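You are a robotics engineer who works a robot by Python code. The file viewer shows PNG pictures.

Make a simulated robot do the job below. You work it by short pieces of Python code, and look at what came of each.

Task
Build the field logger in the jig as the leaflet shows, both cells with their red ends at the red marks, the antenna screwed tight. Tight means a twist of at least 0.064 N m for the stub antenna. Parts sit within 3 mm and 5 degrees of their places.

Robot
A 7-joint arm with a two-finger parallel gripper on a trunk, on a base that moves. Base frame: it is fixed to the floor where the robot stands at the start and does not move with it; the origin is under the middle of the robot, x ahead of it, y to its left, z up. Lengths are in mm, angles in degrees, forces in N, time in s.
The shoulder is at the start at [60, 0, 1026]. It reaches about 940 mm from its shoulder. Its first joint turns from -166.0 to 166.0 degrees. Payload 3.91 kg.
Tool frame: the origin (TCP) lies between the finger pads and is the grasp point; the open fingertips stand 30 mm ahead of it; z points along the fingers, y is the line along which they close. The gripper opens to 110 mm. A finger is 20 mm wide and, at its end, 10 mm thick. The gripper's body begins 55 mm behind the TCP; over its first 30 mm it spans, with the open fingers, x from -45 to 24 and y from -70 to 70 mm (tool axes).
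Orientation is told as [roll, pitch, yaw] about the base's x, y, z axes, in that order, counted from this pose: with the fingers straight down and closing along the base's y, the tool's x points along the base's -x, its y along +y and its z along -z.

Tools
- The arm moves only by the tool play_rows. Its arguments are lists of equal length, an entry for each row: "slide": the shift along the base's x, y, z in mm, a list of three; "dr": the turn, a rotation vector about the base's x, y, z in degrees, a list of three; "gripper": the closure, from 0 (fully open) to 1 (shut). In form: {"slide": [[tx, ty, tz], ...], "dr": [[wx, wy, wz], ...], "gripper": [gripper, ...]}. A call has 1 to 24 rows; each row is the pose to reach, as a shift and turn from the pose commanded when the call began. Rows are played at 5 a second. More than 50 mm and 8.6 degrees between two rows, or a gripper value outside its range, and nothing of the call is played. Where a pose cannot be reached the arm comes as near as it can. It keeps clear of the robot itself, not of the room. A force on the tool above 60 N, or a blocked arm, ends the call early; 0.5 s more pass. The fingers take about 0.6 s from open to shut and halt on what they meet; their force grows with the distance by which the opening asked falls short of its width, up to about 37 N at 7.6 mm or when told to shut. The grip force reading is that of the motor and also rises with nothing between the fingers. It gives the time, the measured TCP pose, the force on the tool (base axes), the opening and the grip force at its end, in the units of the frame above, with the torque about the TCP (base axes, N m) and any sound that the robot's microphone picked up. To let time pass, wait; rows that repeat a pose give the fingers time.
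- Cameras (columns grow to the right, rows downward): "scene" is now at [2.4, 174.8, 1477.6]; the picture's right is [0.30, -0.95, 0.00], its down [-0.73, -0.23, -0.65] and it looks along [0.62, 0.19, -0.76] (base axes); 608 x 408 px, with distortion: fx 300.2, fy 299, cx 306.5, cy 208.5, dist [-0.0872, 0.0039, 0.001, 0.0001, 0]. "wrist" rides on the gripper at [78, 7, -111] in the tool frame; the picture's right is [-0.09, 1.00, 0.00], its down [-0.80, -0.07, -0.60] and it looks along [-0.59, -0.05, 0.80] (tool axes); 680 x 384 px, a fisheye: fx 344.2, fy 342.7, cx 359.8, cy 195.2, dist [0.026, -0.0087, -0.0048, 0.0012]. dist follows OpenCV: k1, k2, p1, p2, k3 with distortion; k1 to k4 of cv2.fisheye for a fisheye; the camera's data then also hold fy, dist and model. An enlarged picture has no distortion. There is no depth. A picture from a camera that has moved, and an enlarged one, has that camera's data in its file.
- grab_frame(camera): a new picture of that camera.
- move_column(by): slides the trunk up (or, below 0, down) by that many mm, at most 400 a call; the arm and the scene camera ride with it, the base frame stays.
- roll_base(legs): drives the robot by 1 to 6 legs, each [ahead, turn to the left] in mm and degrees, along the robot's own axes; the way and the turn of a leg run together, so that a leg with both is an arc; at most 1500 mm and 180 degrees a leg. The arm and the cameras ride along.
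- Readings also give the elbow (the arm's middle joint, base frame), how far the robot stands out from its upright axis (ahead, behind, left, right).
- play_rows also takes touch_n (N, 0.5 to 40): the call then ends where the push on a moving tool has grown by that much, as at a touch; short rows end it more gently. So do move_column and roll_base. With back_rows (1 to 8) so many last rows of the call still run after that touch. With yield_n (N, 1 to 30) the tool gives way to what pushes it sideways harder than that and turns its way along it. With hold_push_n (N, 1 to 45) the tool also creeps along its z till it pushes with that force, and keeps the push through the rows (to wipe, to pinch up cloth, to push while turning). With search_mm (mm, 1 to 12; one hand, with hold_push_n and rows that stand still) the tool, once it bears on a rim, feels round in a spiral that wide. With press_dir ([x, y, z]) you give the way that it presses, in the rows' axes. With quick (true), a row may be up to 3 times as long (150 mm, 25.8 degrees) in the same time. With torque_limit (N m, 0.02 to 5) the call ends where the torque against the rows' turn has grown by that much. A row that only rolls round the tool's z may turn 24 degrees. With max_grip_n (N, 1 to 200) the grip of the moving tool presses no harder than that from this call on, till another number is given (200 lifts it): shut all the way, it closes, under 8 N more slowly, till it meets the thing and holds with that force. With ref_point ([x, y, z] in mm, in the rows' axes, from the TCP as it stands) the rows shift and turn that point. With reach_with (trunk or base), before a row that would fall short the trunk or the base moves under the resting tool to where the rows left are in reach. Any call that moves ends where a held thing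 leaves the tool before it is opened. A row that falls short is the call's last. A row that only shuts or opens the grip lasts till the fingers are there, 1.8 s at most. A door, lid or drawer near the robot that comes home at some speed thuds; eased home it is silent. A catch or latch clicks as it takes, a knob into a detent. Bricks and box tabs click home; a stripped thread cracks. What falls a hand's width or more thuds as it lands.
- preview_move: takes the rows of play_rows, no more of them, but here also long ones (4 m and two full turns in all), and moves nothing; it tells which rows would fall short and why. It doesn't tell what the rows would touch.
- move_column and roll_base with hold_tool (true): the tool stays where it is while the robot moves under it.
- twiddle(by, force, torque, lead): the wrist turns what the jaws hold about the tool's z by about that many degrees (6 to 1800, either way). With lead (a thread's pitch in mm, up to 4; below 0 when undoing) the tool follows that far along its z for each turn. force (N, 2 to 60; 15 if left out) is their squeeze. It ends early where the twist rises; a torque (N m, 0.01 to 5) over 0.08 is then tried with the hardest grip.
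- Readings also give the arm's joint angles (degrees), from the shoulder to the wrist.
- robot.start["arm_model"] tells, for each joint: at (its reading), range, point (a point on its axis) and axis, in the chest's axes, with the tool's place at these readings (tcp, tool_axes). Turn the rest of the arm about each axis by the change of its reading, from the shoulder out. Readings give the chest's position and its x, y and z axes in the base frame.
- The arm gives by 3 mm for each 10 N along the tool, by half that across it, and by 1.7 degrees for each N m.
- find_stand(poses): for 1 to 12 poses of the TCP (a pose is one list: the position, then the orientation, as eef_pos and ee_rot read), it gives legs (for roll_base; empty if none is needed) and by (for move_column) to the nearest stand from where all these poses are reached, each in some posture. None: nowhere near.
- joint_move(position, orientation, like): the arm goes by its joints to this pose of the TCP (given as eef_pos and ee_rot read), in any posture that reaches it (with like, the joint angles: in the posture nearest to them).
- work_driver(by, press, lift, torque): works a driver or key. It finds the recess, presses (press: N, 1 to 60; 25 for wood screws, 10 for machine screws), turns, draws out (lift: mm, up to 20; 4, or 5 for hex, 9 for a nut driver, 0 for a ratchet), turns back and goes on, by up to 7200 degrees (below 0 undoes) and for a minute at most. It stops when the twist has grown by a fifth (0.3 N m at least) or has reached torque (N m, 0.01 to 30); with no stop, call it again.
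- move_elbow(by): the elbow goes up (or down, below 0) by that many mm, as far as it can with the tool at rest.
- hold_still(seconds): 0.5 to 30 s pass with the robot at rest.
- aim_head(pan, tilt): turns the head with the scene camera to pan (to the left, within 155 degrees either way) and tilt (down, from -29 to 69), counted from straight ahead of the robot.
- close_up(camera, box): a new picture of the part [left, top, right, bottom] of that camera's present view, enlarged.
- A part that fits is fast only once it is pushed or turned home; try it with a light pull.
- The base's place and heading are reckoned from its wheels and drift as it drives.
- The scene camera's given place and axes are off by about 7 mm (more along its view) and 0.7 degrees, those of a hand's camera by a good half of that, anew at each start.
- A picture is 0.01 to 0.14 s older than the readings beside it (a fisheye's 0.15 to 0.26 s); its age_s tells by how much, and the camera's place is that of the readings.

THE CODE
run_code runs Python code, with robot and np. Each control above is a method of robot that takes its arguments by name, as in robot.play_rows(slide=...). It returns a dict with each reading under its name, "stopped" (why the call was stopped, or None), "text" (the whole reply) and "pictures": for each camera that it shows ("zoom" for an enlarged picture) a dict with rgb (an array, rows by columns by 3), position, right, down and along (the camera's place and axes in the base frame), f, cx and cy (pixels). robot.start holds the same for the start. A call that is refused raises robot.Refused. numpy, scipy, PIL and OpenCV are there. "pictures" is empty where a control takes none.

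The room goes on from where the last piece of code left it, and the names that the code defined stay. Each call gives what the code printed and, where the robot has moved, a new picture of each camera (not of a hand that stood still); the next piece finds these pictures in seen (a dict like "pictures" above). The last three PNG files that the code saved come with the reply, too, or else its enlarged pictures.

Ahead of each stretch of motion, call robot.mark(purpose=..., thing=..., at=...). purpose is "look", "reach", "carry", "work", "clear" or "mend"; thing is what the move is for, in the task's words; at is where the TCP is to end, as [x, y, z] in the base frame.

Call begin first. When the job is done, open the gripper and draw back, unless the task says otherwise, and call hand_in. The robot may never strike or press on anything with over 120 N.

Request:
begin()

```text
The code runs in /workdir/runs/start0.
time_s: 0.0
eef_pos: [469.5, -101.3, 1144.8]
ee_rot: [0.0, 0.0, 0.0]
contact_force: [-1.1, -0.1, -0.4]
wrist_torque: [0.02, -0.04, 0.0]
opening: 110.1
grasp_force: 0.2
joint angles: [-27.8, 7.3, -46.1, 99.2, 5.4, 75.7, -19.4]
elbow: [137.2, 10.7, 1398.6]
trunk travel left (down, up): [-471.0, 139.0]
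robot x, y, heading: [2.4, 2.4, -0.1]
stands out: [518.0, 250.0, 265.0, 258.0]
chest position: [-0.0, -0.6, 1027.2]
chest axes: [[1.0, 0.0, 0.0], [0.0, 1.0, -0.0001], [0.0, 0.0001, 1.0]]
head pan, tilt: [17.4, 49.7]
at 0 s; pictures: scene, wrist
```

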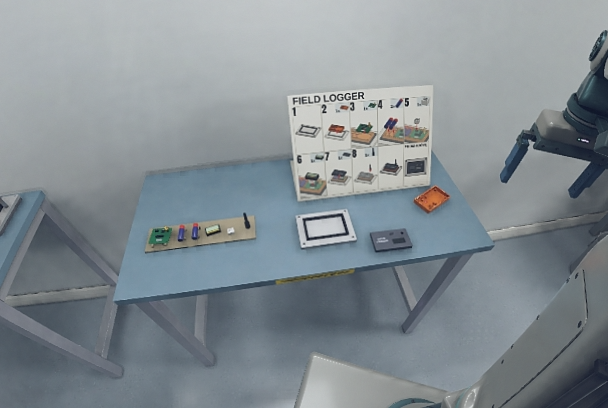

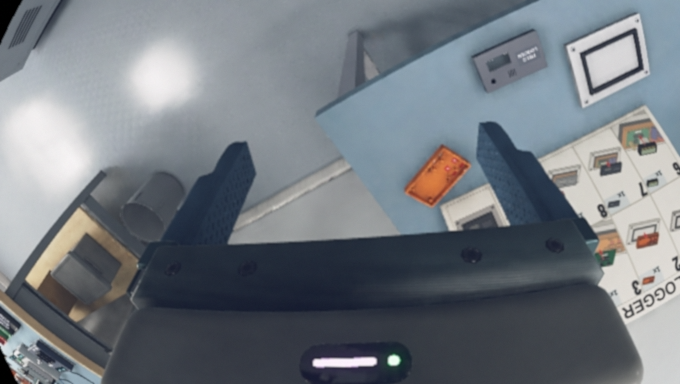

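```python
from PIL import Image
import cv2
def sv(p,name):
    Image.fromarray(p['rgb']).save(name)
print(robot.start.keys())
print(robot.start['arm_model'])
s=robot.start['pictures']['scene']
print({k:v for k,v in s.items() if k!='rgb'})
r=robot.close_up(camera='scene',box=[285,80,440,205]); sv(r['pictures']['zoom'],'a.png'); print(r['text']); print({k:v for k,v in r['pictures']['zoom'].items() if k!='rgb'},r['pictures']['zoom']['rgb'].shape)
r=robot.close_up(camera='scene',box=[140,200,265,265]); sv(r['pictures']['zoom'],'b.png')
r=robot.close_up(camera='scene',box=[290,175,460,265]); sv(r['pictures']['zoom'],'c.png')
```

```text
dict_keys(['stopped', 'text', 'time_s', 'eef_pos', 'ee_rot', 'contact_force', 'wrist_torque', 'opening', 'grasp_force', 'joint angles', 'elbow', 'trunk travel left (down, up)', 'robot x, y, heading', 'stands out', 'chest position', 'chest axes', 'head pan, tilt', 'pictures', 'arm_model'])
{'at': [-27.8, 7.32, -46.08, 99.24, 5.43, 75.67, -19.39], 'range': [[-164.0, 164.0], [-84.0, 118.0], [-147.0, 147.0], [2.0, 147.0], [-164.0, 164.0], [-115.0, 115.0], [-172.0, 172.0]], 'point': [[60.0, 0.0, -159.9], [60.0, -0.1, 0.1], [72.8, 6.7, 113.1], [138.5, 10.6, 373.6], [250.8, -25.2, 382.5], [468.4, -101.7, 323.8], [468.5, -101.8, 253.8]], 'axis': [[0.0, 0.0001, -1.0], [-0.4664, 0.8846, 0.0], [0.1127, 0.0594, 0.9919], [0.3084, 0.9468, -0.0917], [0.9142, -0.3217, -0.2466], [0.3319, 0.9433, -0.0001], [0.0008, -0.0004, -1.0]], 'slides': [False, False, False, False, False, False, False], 'tcp': [468.6, -101.8, 118.8], 'tool_axes': [[-1.0, -0.0002, -0.0008], [-0.0002, 1.0, -0.0004], [0.0008, -0.0004, -1.0]]}
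{'position': array([   2.4,  174.8, 1477.6]), 'right': array([ 0.2995, -0.9541,  0.    ]), 'down': array([-0.7275, -0.2284, -0.6469]), 'along': array([ 0.6172,  0.1937, -0.7626]), 'f': 300.2, 'cx': 306.5, 'cy': 208.5, 'fy': 299.0, 'dist': array([-0.0872,  0.0039,  0.001 ,  0.0001,  0.    ]), 'model': 'radial', 'age_s': 0.086}
3.14 times; it has an f, cx and cy of its own
{'position': array([   2.4,  174.8, 1477.6]), 'right': array([ 0.2995, -0.9541,  0.    ]), 'down': array([-0.7275, -0.2284, -0.6469]), 'along': array([ 0.6172,  0.1937, -0.7626]), 'f': 942.7, 'cx': 120.8, 'cy': 420.5, 'age_s': 0.086} (410, 608, 3)
at 0 s; pictures: a.png, b.png, c.png
```

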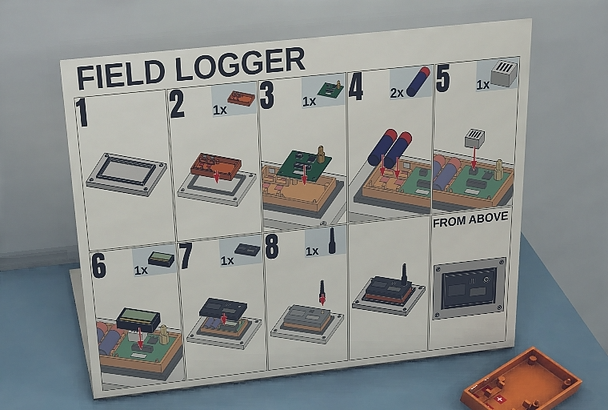

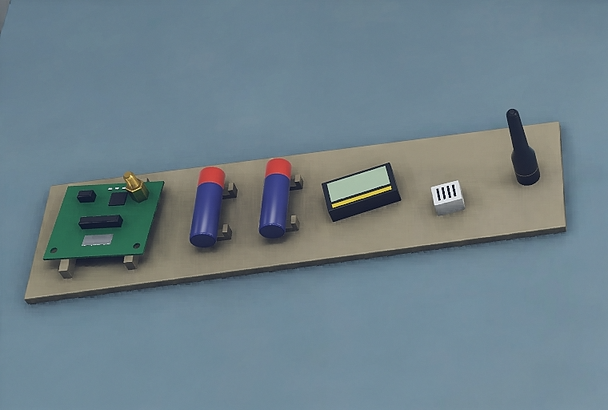

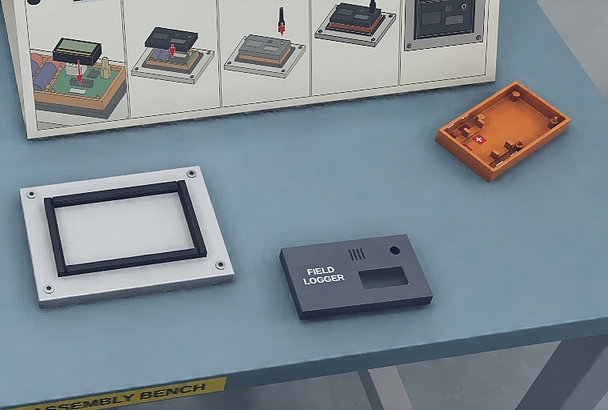

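```python
def zoom(cam,box,name=None,up=1):
    r=robot.close_up(camera=cam,box=box); p=r['pictures']['zoom']
    if name:
        im=Image.fromarray(p['rgb'])
        if up!=1: im=im.resize((int(im.width*up),int(im.height*up)),Image.LANCZOS)
        im.save(name)
    return p
zoom('scene',[318,98,382,150],'a.png',2)
zoom('scene',[372,95,436,147],'b.png',2)
zoom('scene',[294,146,360,200],'c.png',2)
```

```text
at 0 s; pictures: a.png, b.png, c.png
```

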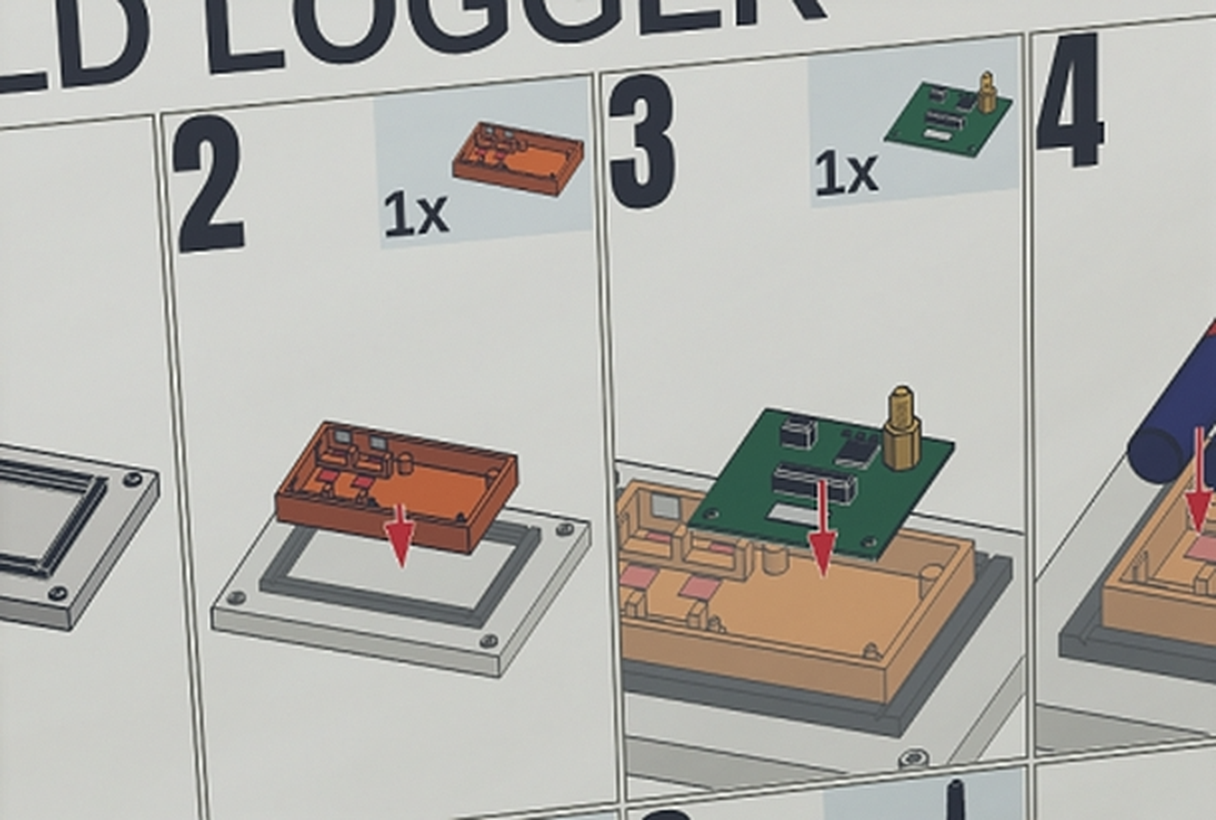

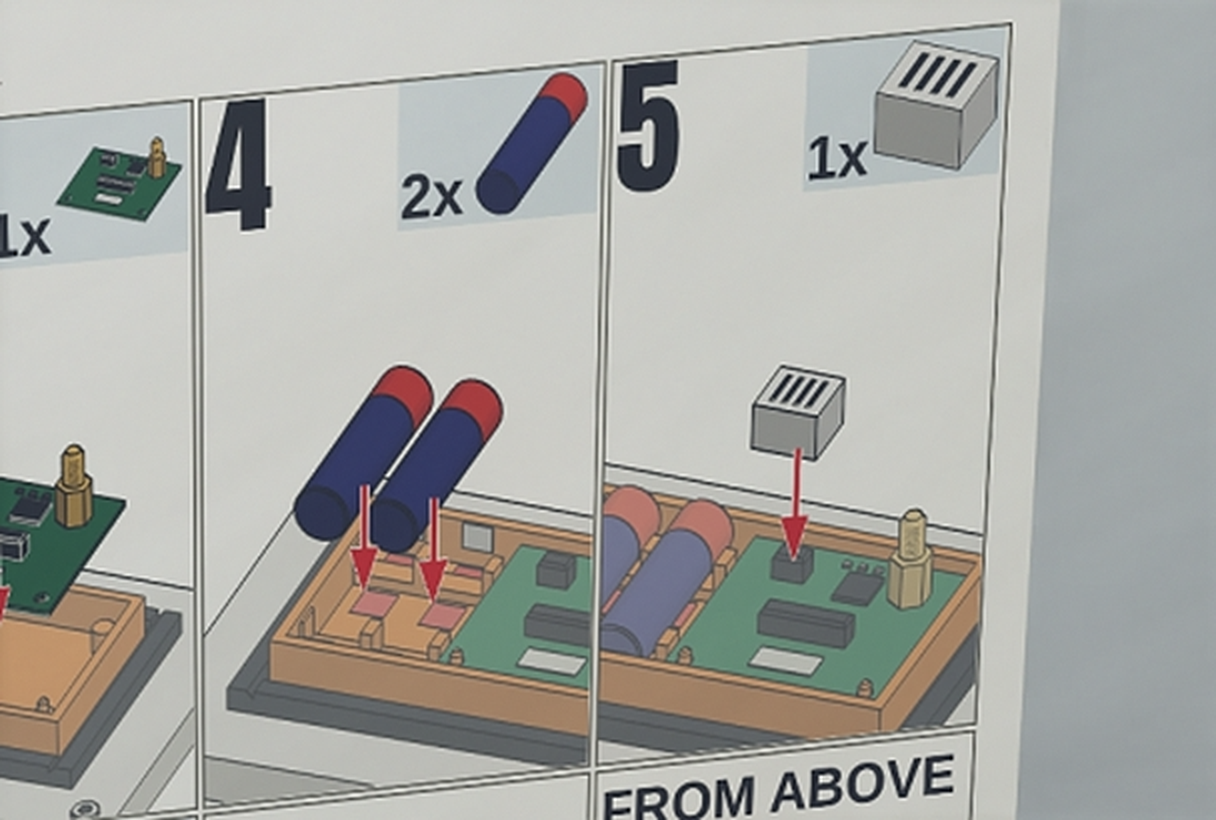

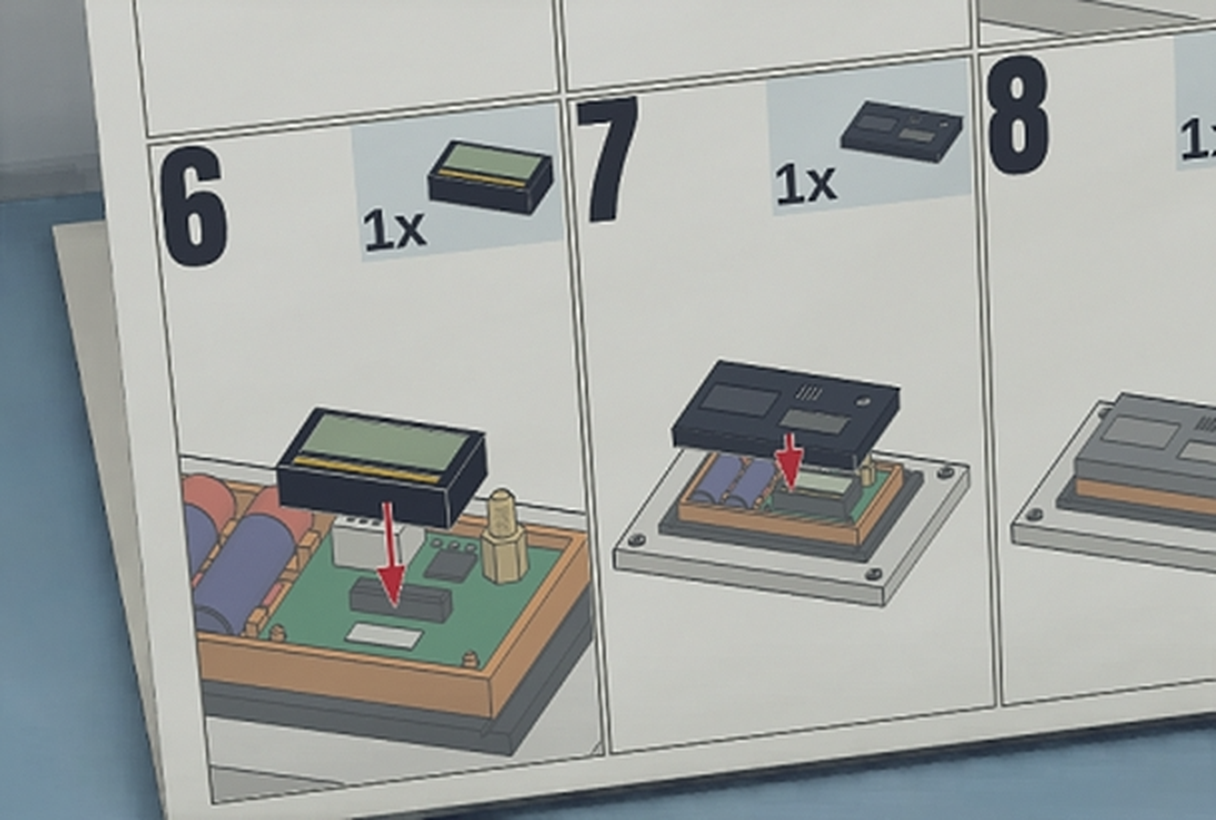

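```python
zoom('scene',[350,142,410,194],'a.png',2)
zoom('scene',[390,140,440,188],'b.png',2)
zoom('scene',[408,180,458,218],'c.png',2)
```

```text
at 0 s; pictures: a.png, b.png, c.png
```

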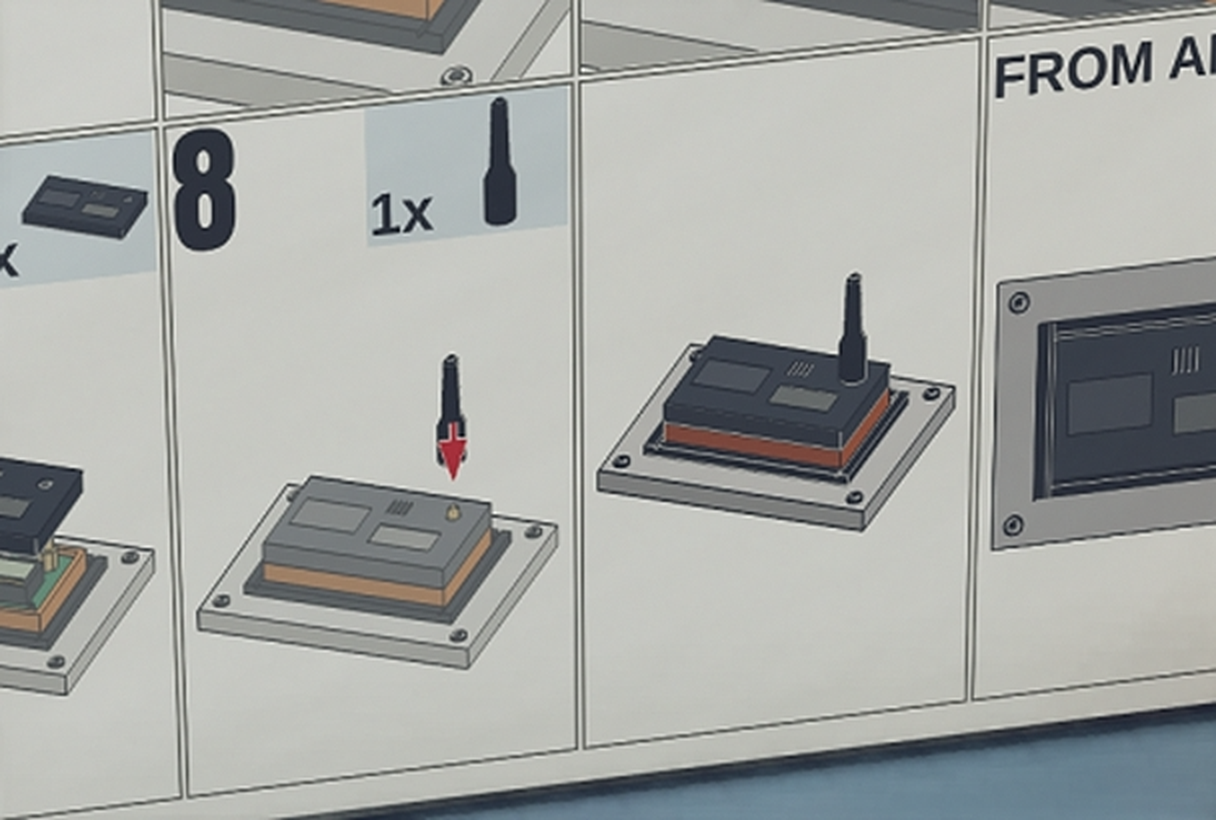

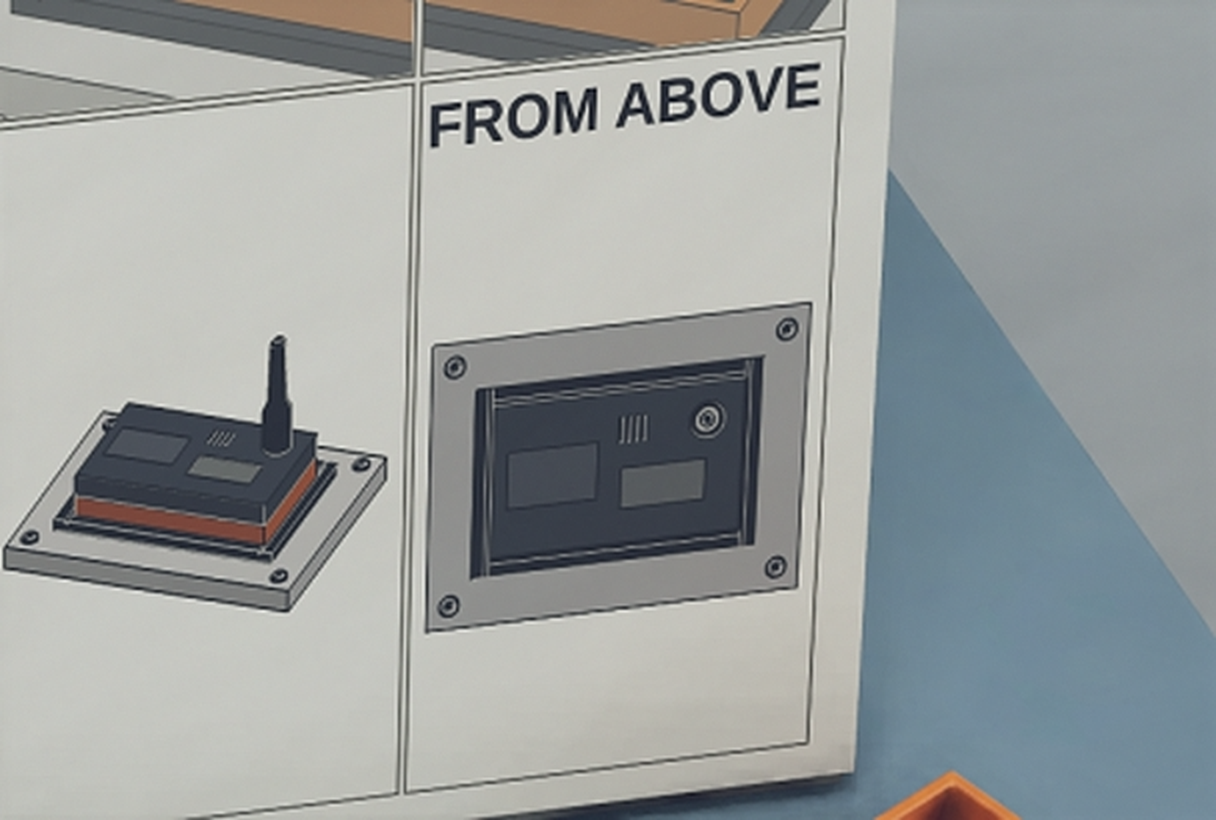

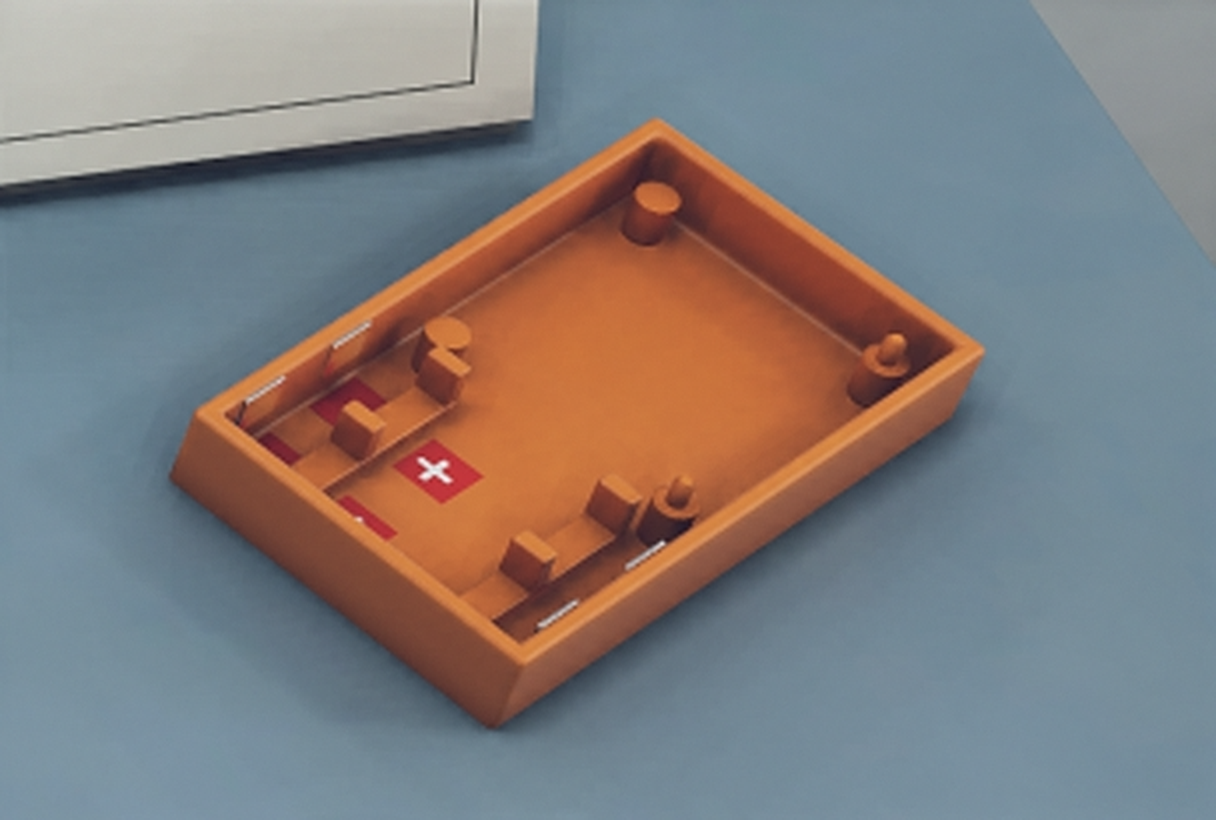

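```python
Z0={}
Z0['board']=zoom('scene',[142,218,192,258],'a.png',2)
Z0['cells']=zoom('scene',[172,214,226,248],'b.png',2)
Z0['ant']=zoom('scene',[208,206,260,244],'c.png',2)
for k,p in Z0.items(): print(k,p['f'],p['cx'],p['cy'],p['along'])
```

```text
board 2963.1 1713.2 -94.6 [ 0.6172  0.1937 -0.7626]
cells 3247.5 1484.0 -43.7 [ 0.6172  0.1937 -0.7626]
ant 3195.8 1081.8 26.7 [ 0.6172  0.1937 -0.7626]
at 0 s; pictures: a.png, b.png, c.png
```

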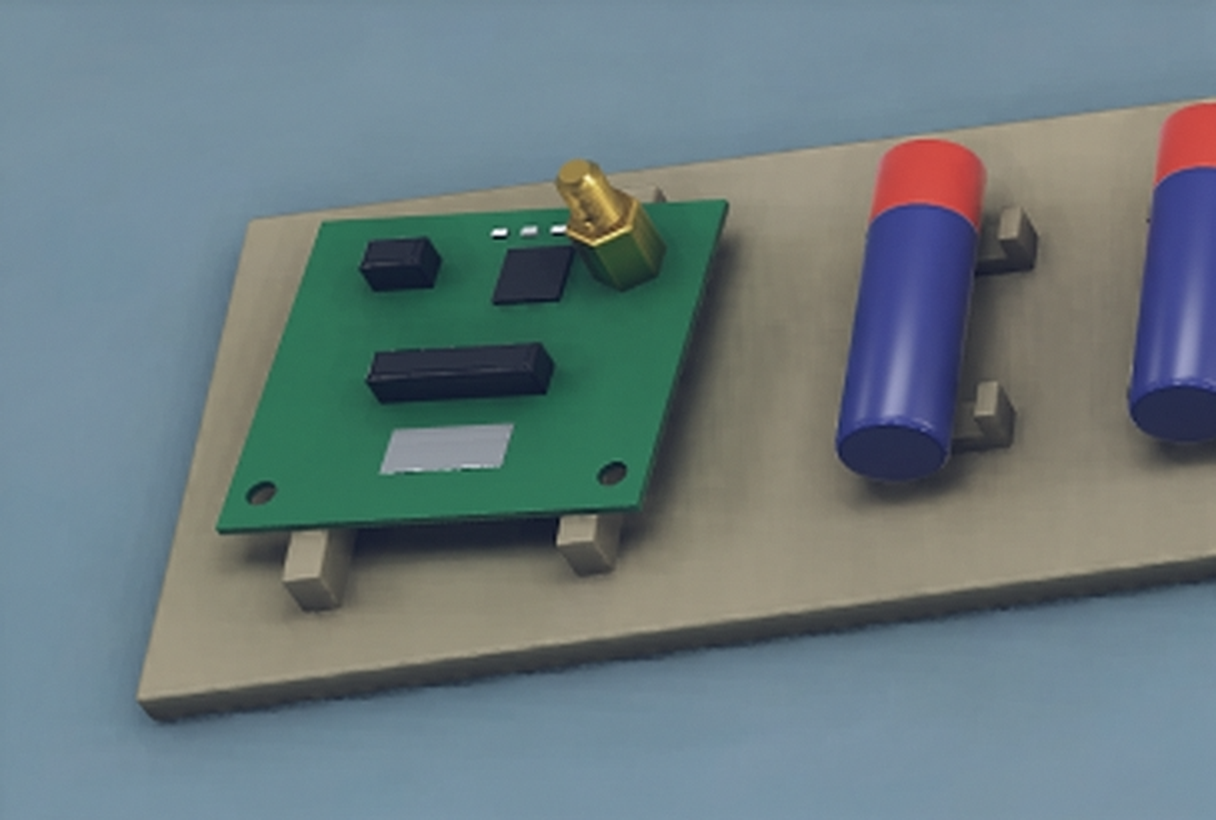

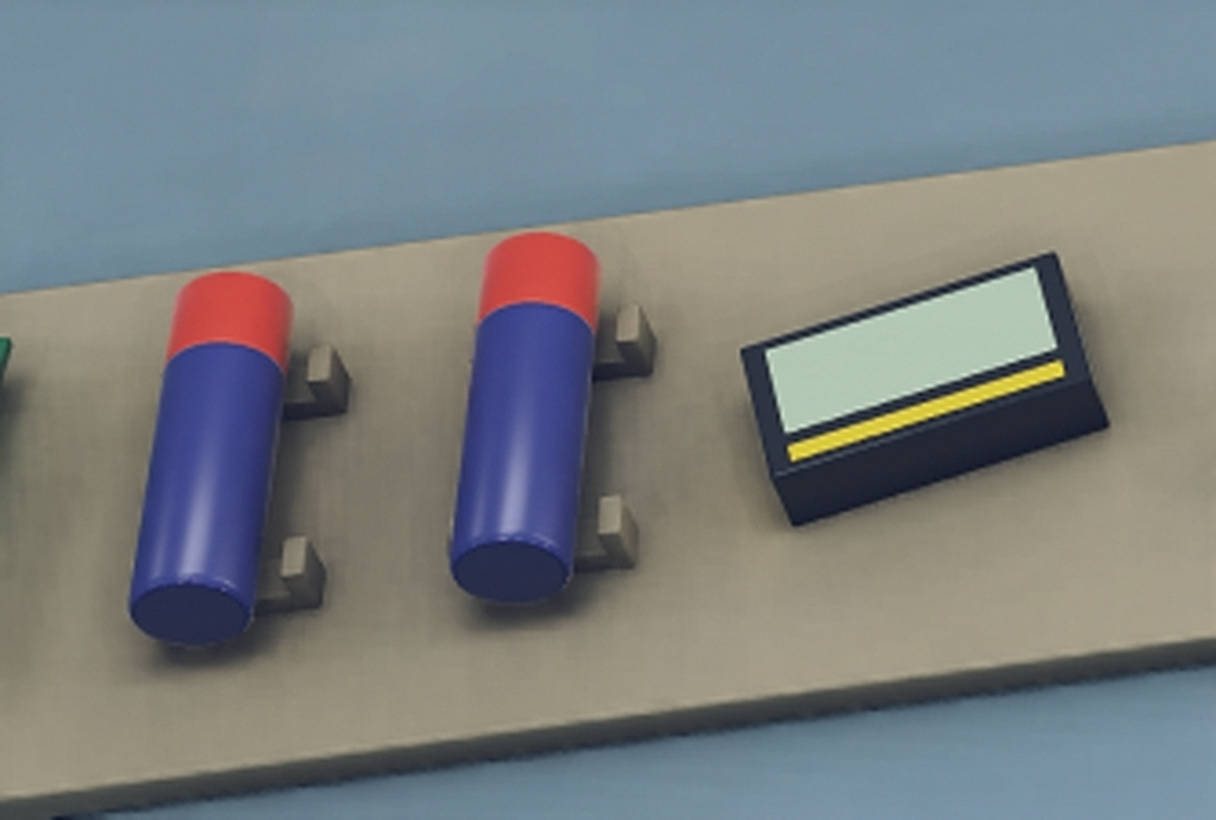

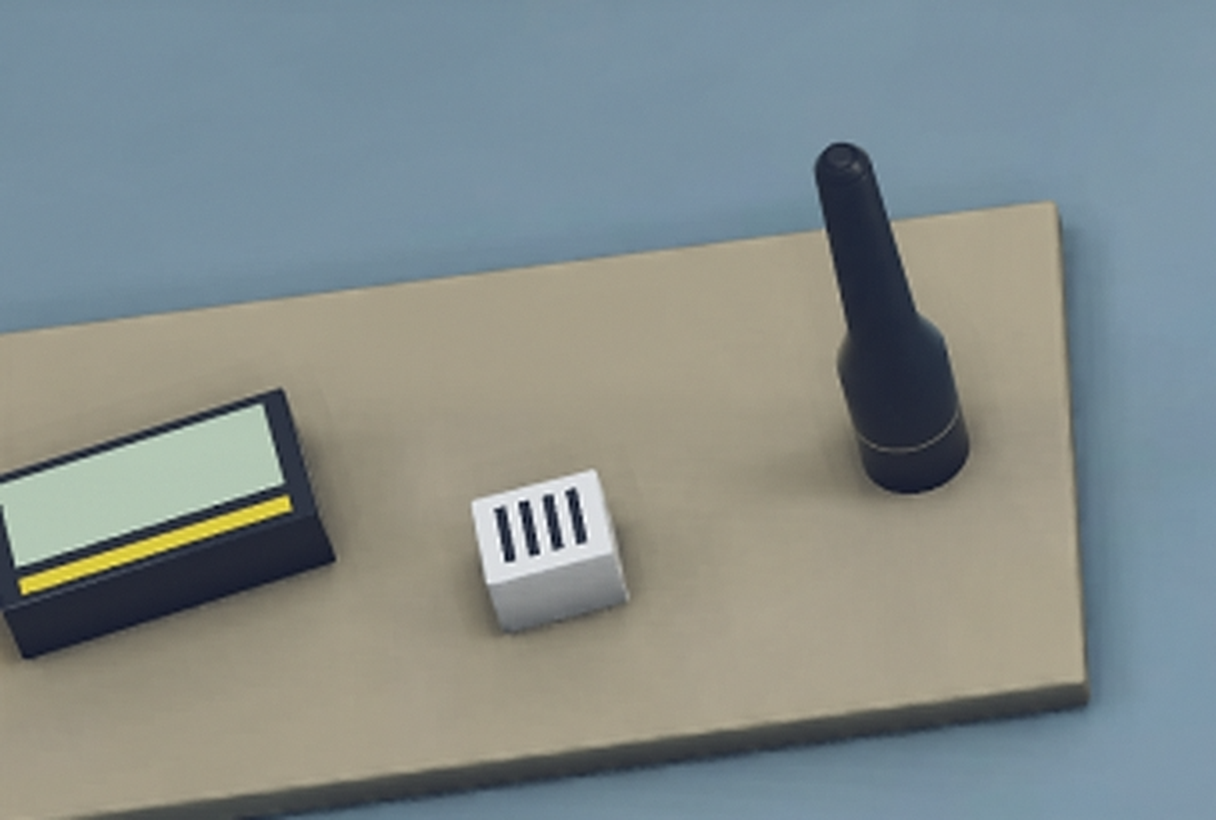

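```python
Z0['jig']=zoom('scene',[290,205,362,253],'a.png',2)
Z0['lid']=zoom('scene',[364,222,418,258],'b.png',2)
Z0['w']=zoom('wrist',[460,0,670,120],'c.png',2)
for k,p in Z0.items(): print(k,p['f'],p['cx'],p['cy'],p['along'],p['position'],p['rgb'].shape)
```

```text
board 2963.1 1713.2 -94.6 [ 0.6172  0.1937 -0.7626] [   2.4  174.8 1477.6] (410, 608, 3)
cells 3247.5 1484.0 -43.7 [ 0.6172  0.1937 -0.7626] [   2.4  174.8 1477.6] (410, 608, 3)
ant 3195.8 1081.8 26.7 [ 0.6172  0.1937 -0.7626] [   2.4  174.8 1477.6] (410, 608, 3)
jig 2527.4 138.9 30.9 [ 0.6172  0.1937 -0.7626] [   2.4  174.8 1477.6] (410, 608, 3)
lid 3294.8 -633.5 -146.3 [ 0.6172  0.1937 -0.7626] [   2.4  174.8 1477.6] (410, 608, 3)
w 577.9 -175.7 676.2 [ 0.5918 -0.0512 -0.8044] [ 390.3  -96.  1256.3] (680, 680, 3)
at 0 s; pictures: a.png, b.png, c.png
```

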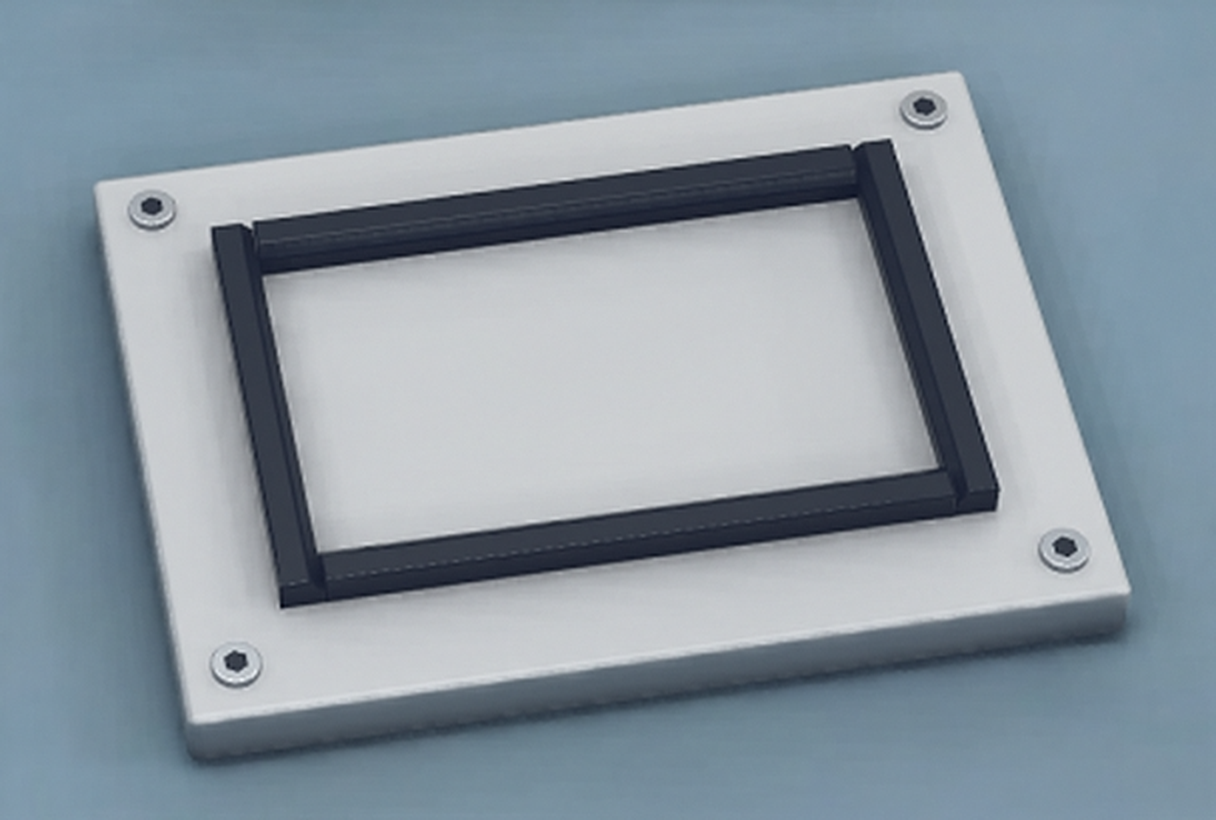

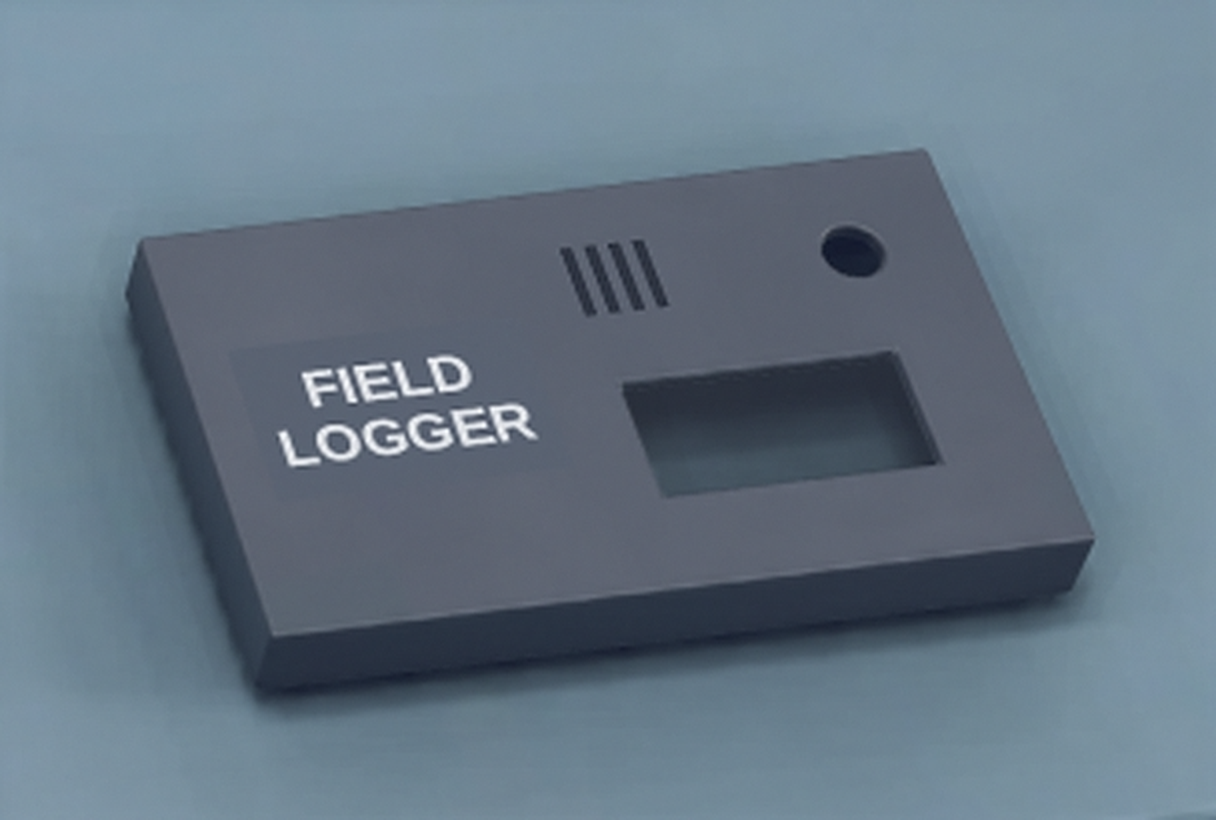

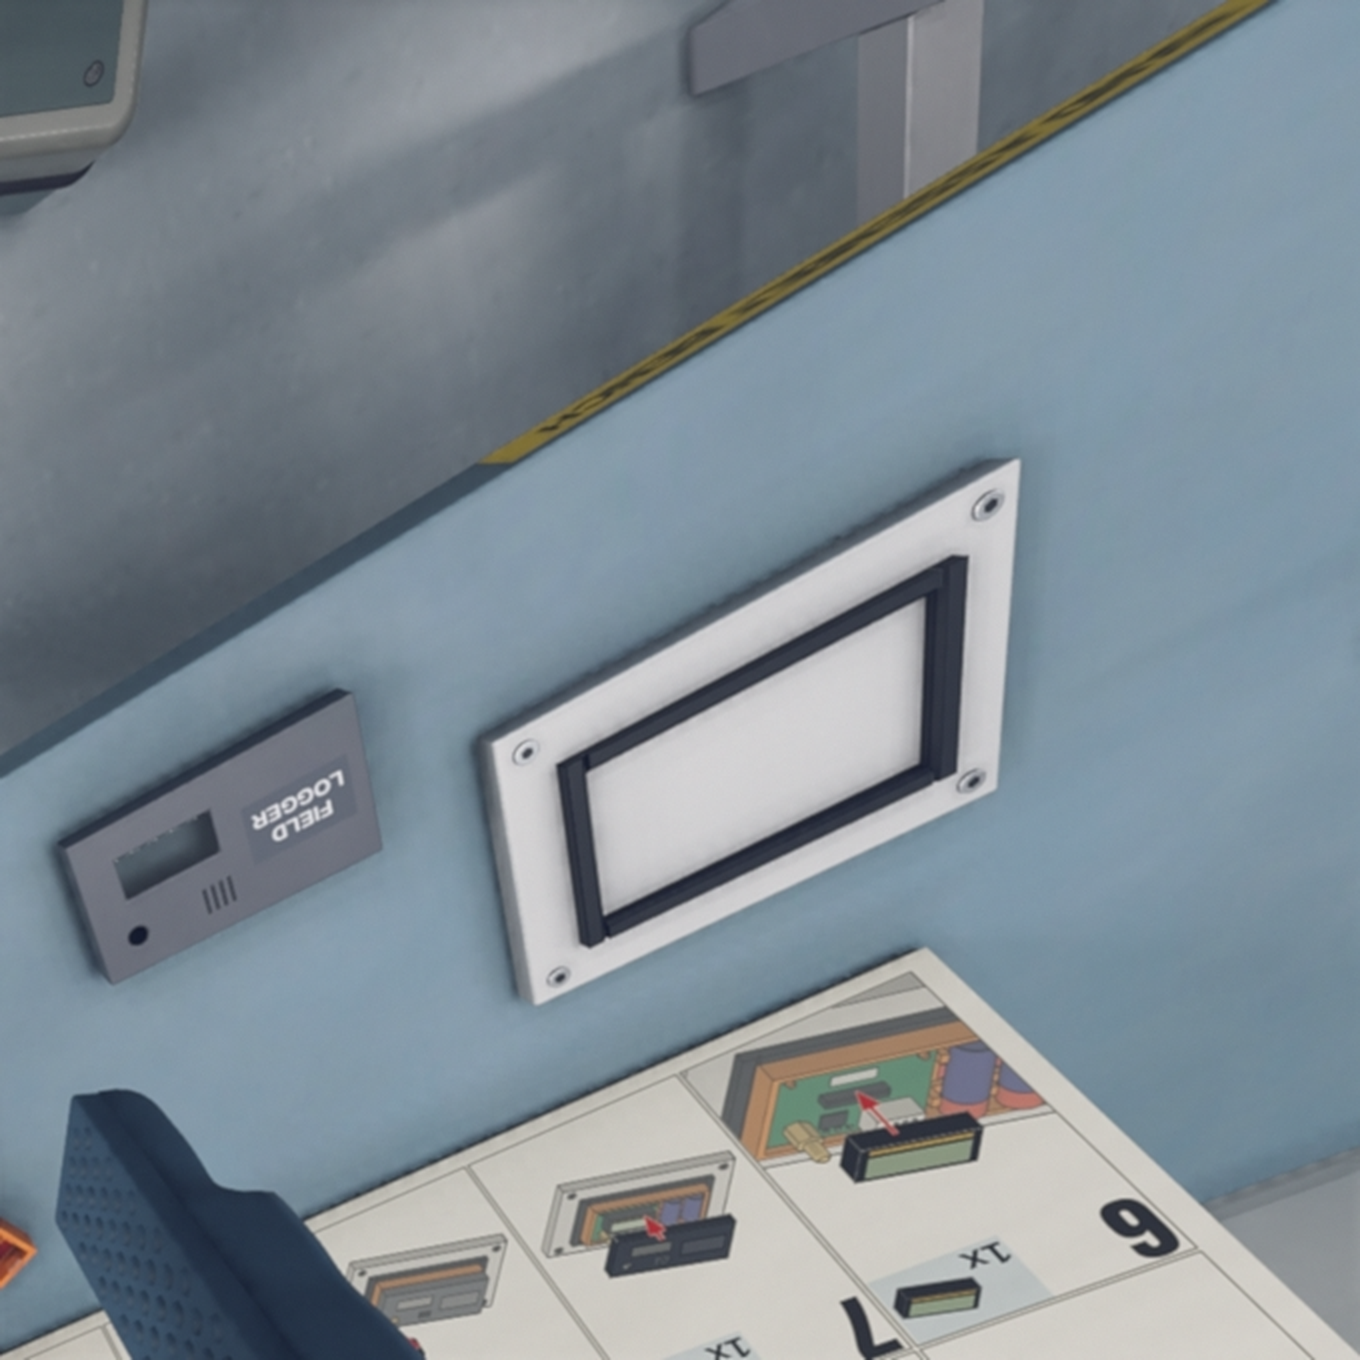

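```python
from scipy.spatial.transform import Rotation as Rot
from scipy.optimize import least_squares
np.set_printoptions(precision=2,suppress=True,linewidth=150)
def ray(p,U,V,up=2):
    u=(U+0.5)/up-0.5; v=(V+0.5)/up-0.5
    fx=p['f']; fy=p.get('fy',fx)
    if 'dist' in p and p.get('dist') is not None:
        K=np.array([[fx,0,p['cx']],[0,fy,p['cy']],[0,0,1.]])
        pt=np.array([[[u,v]]],float)
        if len(p['dist'])==4: x,y=cv2.fisheye.undistortPoints(pt,K,np.array(p['dist'],float))[0,0]
        else: x,y=cv2.undistortPoints(pt,K,np.array(p['dist'],float))[0,0]
    else: x=(u-p['cx'])/fx; y=(v-p['cy'])/fy
    d=p['along']+x*p['right']+y*p['down']
    return np.array(p['position'],float),d/np.linalg.norm(d)
def onz(p,U,V,z,up=2):
    o,d=ray(p,U,V,up); return o+d*(z-o[2])/d[2]
def tri(rays):
    A=np.zeros((3,3));b=np.zeros(3)
    for o,d in rays:
        M=np.eye(3)-np.outer(d,d);A+=M;b+=M@o
    X=np.linalg.solve(A,b)
    return X,[round(float(np.linalg.norm(np.cross(X-o,d))),2) for o,d in rays]
def proj(p,X,up=2):
    X=np.atleast_2d(X)-p['position']
    x=X@p['right']/(X@p['along']); y=X@p['down']/(X@p['along'])
    u=p['f']*x+p['cx']; v=p['f']*y+p['cy']
    return np.c_[(u+.5)*up-.5,(v+.5)*up-.5]
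for a,b in [((151,206),(972,781)),((924,106),(560,976)),((1065,547),(527,752)),((236,662),(990,505))]:
    print(tri([ray(Z0['jig'],*a),ray(Z0['w'],*b)]))
for a,b in [((141,240),(382,849)),((926,149),(113,983)),((1095,539),(65,848)),((272,637),(350,693))]:
    print(tri([ray(Z0['lid'],*a),ray(Z0['w'],*b)]))
```

```text
(array([507.67, 356.53, 811.66]), [2.71, 2.71])
(array([564.5 , 236.16, 815.75]), [2.38, 2.38])
(array([483.39, 195.43, 814.92]), [3.46, 3.46])
(array([425.49, 315.62, 811.3 ]), [3.6, 3.6])
(array([510.39, 153.51, 817.44]), [3.51, 3.51])
(array([548.99,  63.45, 822.64]), [3.37, 3.37])
(array([498.94,  39.36, 820.56]), [4.23, 4.23])
(array([459.54, 129.55, 815.5 ]), [3.96, 3.96])
at 0 s; pictures: none, as the robot has not moved
```

```python
S0=robot.start['pictures']['scene']
zt=800
for n,uv in dict(tnl=(114,301),tnr=(494,244),tfl=(147,174),leafL=(299,201),leafR=(431,185)).items(): print(n,onz(S0,*uv,zt,1))
print('jig screws',[onz(Z0['jig'],*a,814) for a in [(151,206),(924,106),(1065,547),(236,662)]])
print('jig inner',[onz(Z0['jig'],*a,812) for a in [(263,275),(859,197)]])
print('lid',[onz(Z0['lid'],*a,814) for a in [(141,240),(926,149),(1095,539),(272,637)]])
print('board',[onz(Z0['board'],*a,816) for a in [(323,222),(728,200),(640,506),(217,528)]])
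print('cells',[onz(Z0['cells'],*a,818) for a in [(190,613),(510,570)]])
print('disp',[onz(Z0['cells'],*a,818) for a in [(741,350),(1056,252),(1089,376),(775,477)]])
print('sens',[onz(Z0['ant'],*a,818) for a in [(472,500),(596,469),(615,552),(490,585)]])
print('ant',onz(Z0['ant'],915,450,806))
Z0['base']=zoom('scene',[408,180,458,218])
print('base',[onz(Z0['base'],*a,818) for a in [(195,412),(657,118),(985,350),(524,664)]])
# leaflet top
W0=robot.start['pictures']['wrist']
print(tri([ray(S0,288,95,1),ray(W0,679,250,1)]))
```

```text
tnl [127.83 705.67 800.  ]
tnr [ 583.44 -189.76  800.  ]
tfl [536.18 908.08 800.  ]
leafL [572.51 377.5  800.  ]
leafR [766.61  -6.43 800.  ]
jig screws [array([502.85, 354.28, 814.  ]), array([563.18, 235.14, 814.  ]), array([480.45, 193.56, 814.  ]), array([420.15, 312.83, 814.  ])]
jig inner [array([495.97, 332.37, 812.  ]), array([542.01, 241.38, 812.  ])]
lid [array([509.3 , 151.56, 814.  ]), array([552.57,  60.31, 814.  ]), array([499.81,  35.64, 814.  ]), array([456.73, 127.19, 814.  ])]
board [array([338.28, 730.01, 816.  ]), array([358.32, 678.78, 816.  ]), array([310.99, 660.57, 816.  ]), array([291.17, 712.1 , 816.  ])]
cells [array([327.86, 632.26, 818.  ]), array([345.14, 598.39, 818.  ])]
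disp [array([383.33, 588.46, 818.  ]), array([409.12, 558.06, 818.  ]), array([392.83, 544.7 , 818.  ]), array([367.25, 574.45, 818.  ])]
sens [array([400.19, 526.22, 818.  ]), array([409.4 , 513.32, 818.  ]), array([398.25, 505.11, 818.  ]), array([388.86, 517.89, 818.  ])]
ant [432.11 481.03 806.  ]
base [array([669.3 ,  45.13, 818.  ]), array([749.54, -15.44, 818.  ]), array([715.25, -61.44, 818.  ]), array([635.21,  -1.23, 818.  ])]
(array([821.43, 493.85, 966.6 ]), [28.29, 28.29])
at 0 s; pictures: 017_zoom.png
```

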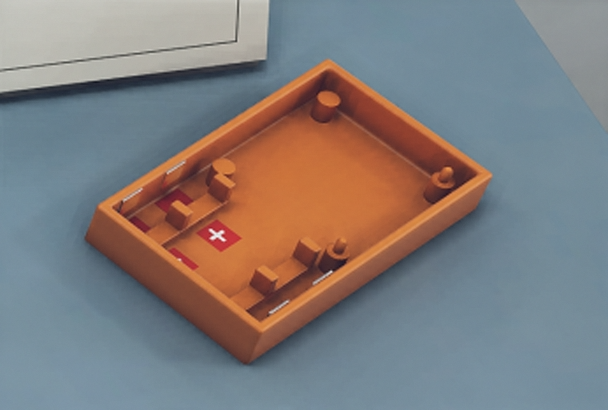

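```python
Z0['grip']=zoom('scene',[485,80,608,215],'a.png',2)
Z0['fl']=zoom('wrist',[180,125,290,235],'b.png',1.5)
Z0['fr']=zoom('wrist',[450,110,560,220],'c.png',1.5)
print({k:v for k,v in W0.items() if k!='rgb'})
print(robot.find_stand(poses=[[692,-8,840,0,0,53],[492,274,850,0,0,27],[492,274,850,0,0,-63],[325,695,850,0,0,21],[325,695,850,0,0,111],[325,695,850,0,0,-69],[505,94,835,0,0,25]])['text'])
```

```text
{'position': array([ 390.3,  -96. , 1256.3]), 'right': array([0.09, 1.  , 0.  ]), 'down': array([ 0.8 , -0.07,  0.59]), 'along': array([ 0.59, -0.05, -0.8 ]), 'f': 344.2, 'cx': 359.8, 'cy': 195.2, 'fy': 342.7, 'dist': array([ 0.03, -0.01, -0.  ,  0.  ]), 'model': 'fisheye', 'age_s': 0.208}
legs: [[0.0, 63.4], [167.7, 0.0], [0.0, -63.4]]
by: 0.0
at 0 s; pictures: scene, wrist, a.png, b.png, c.png
```

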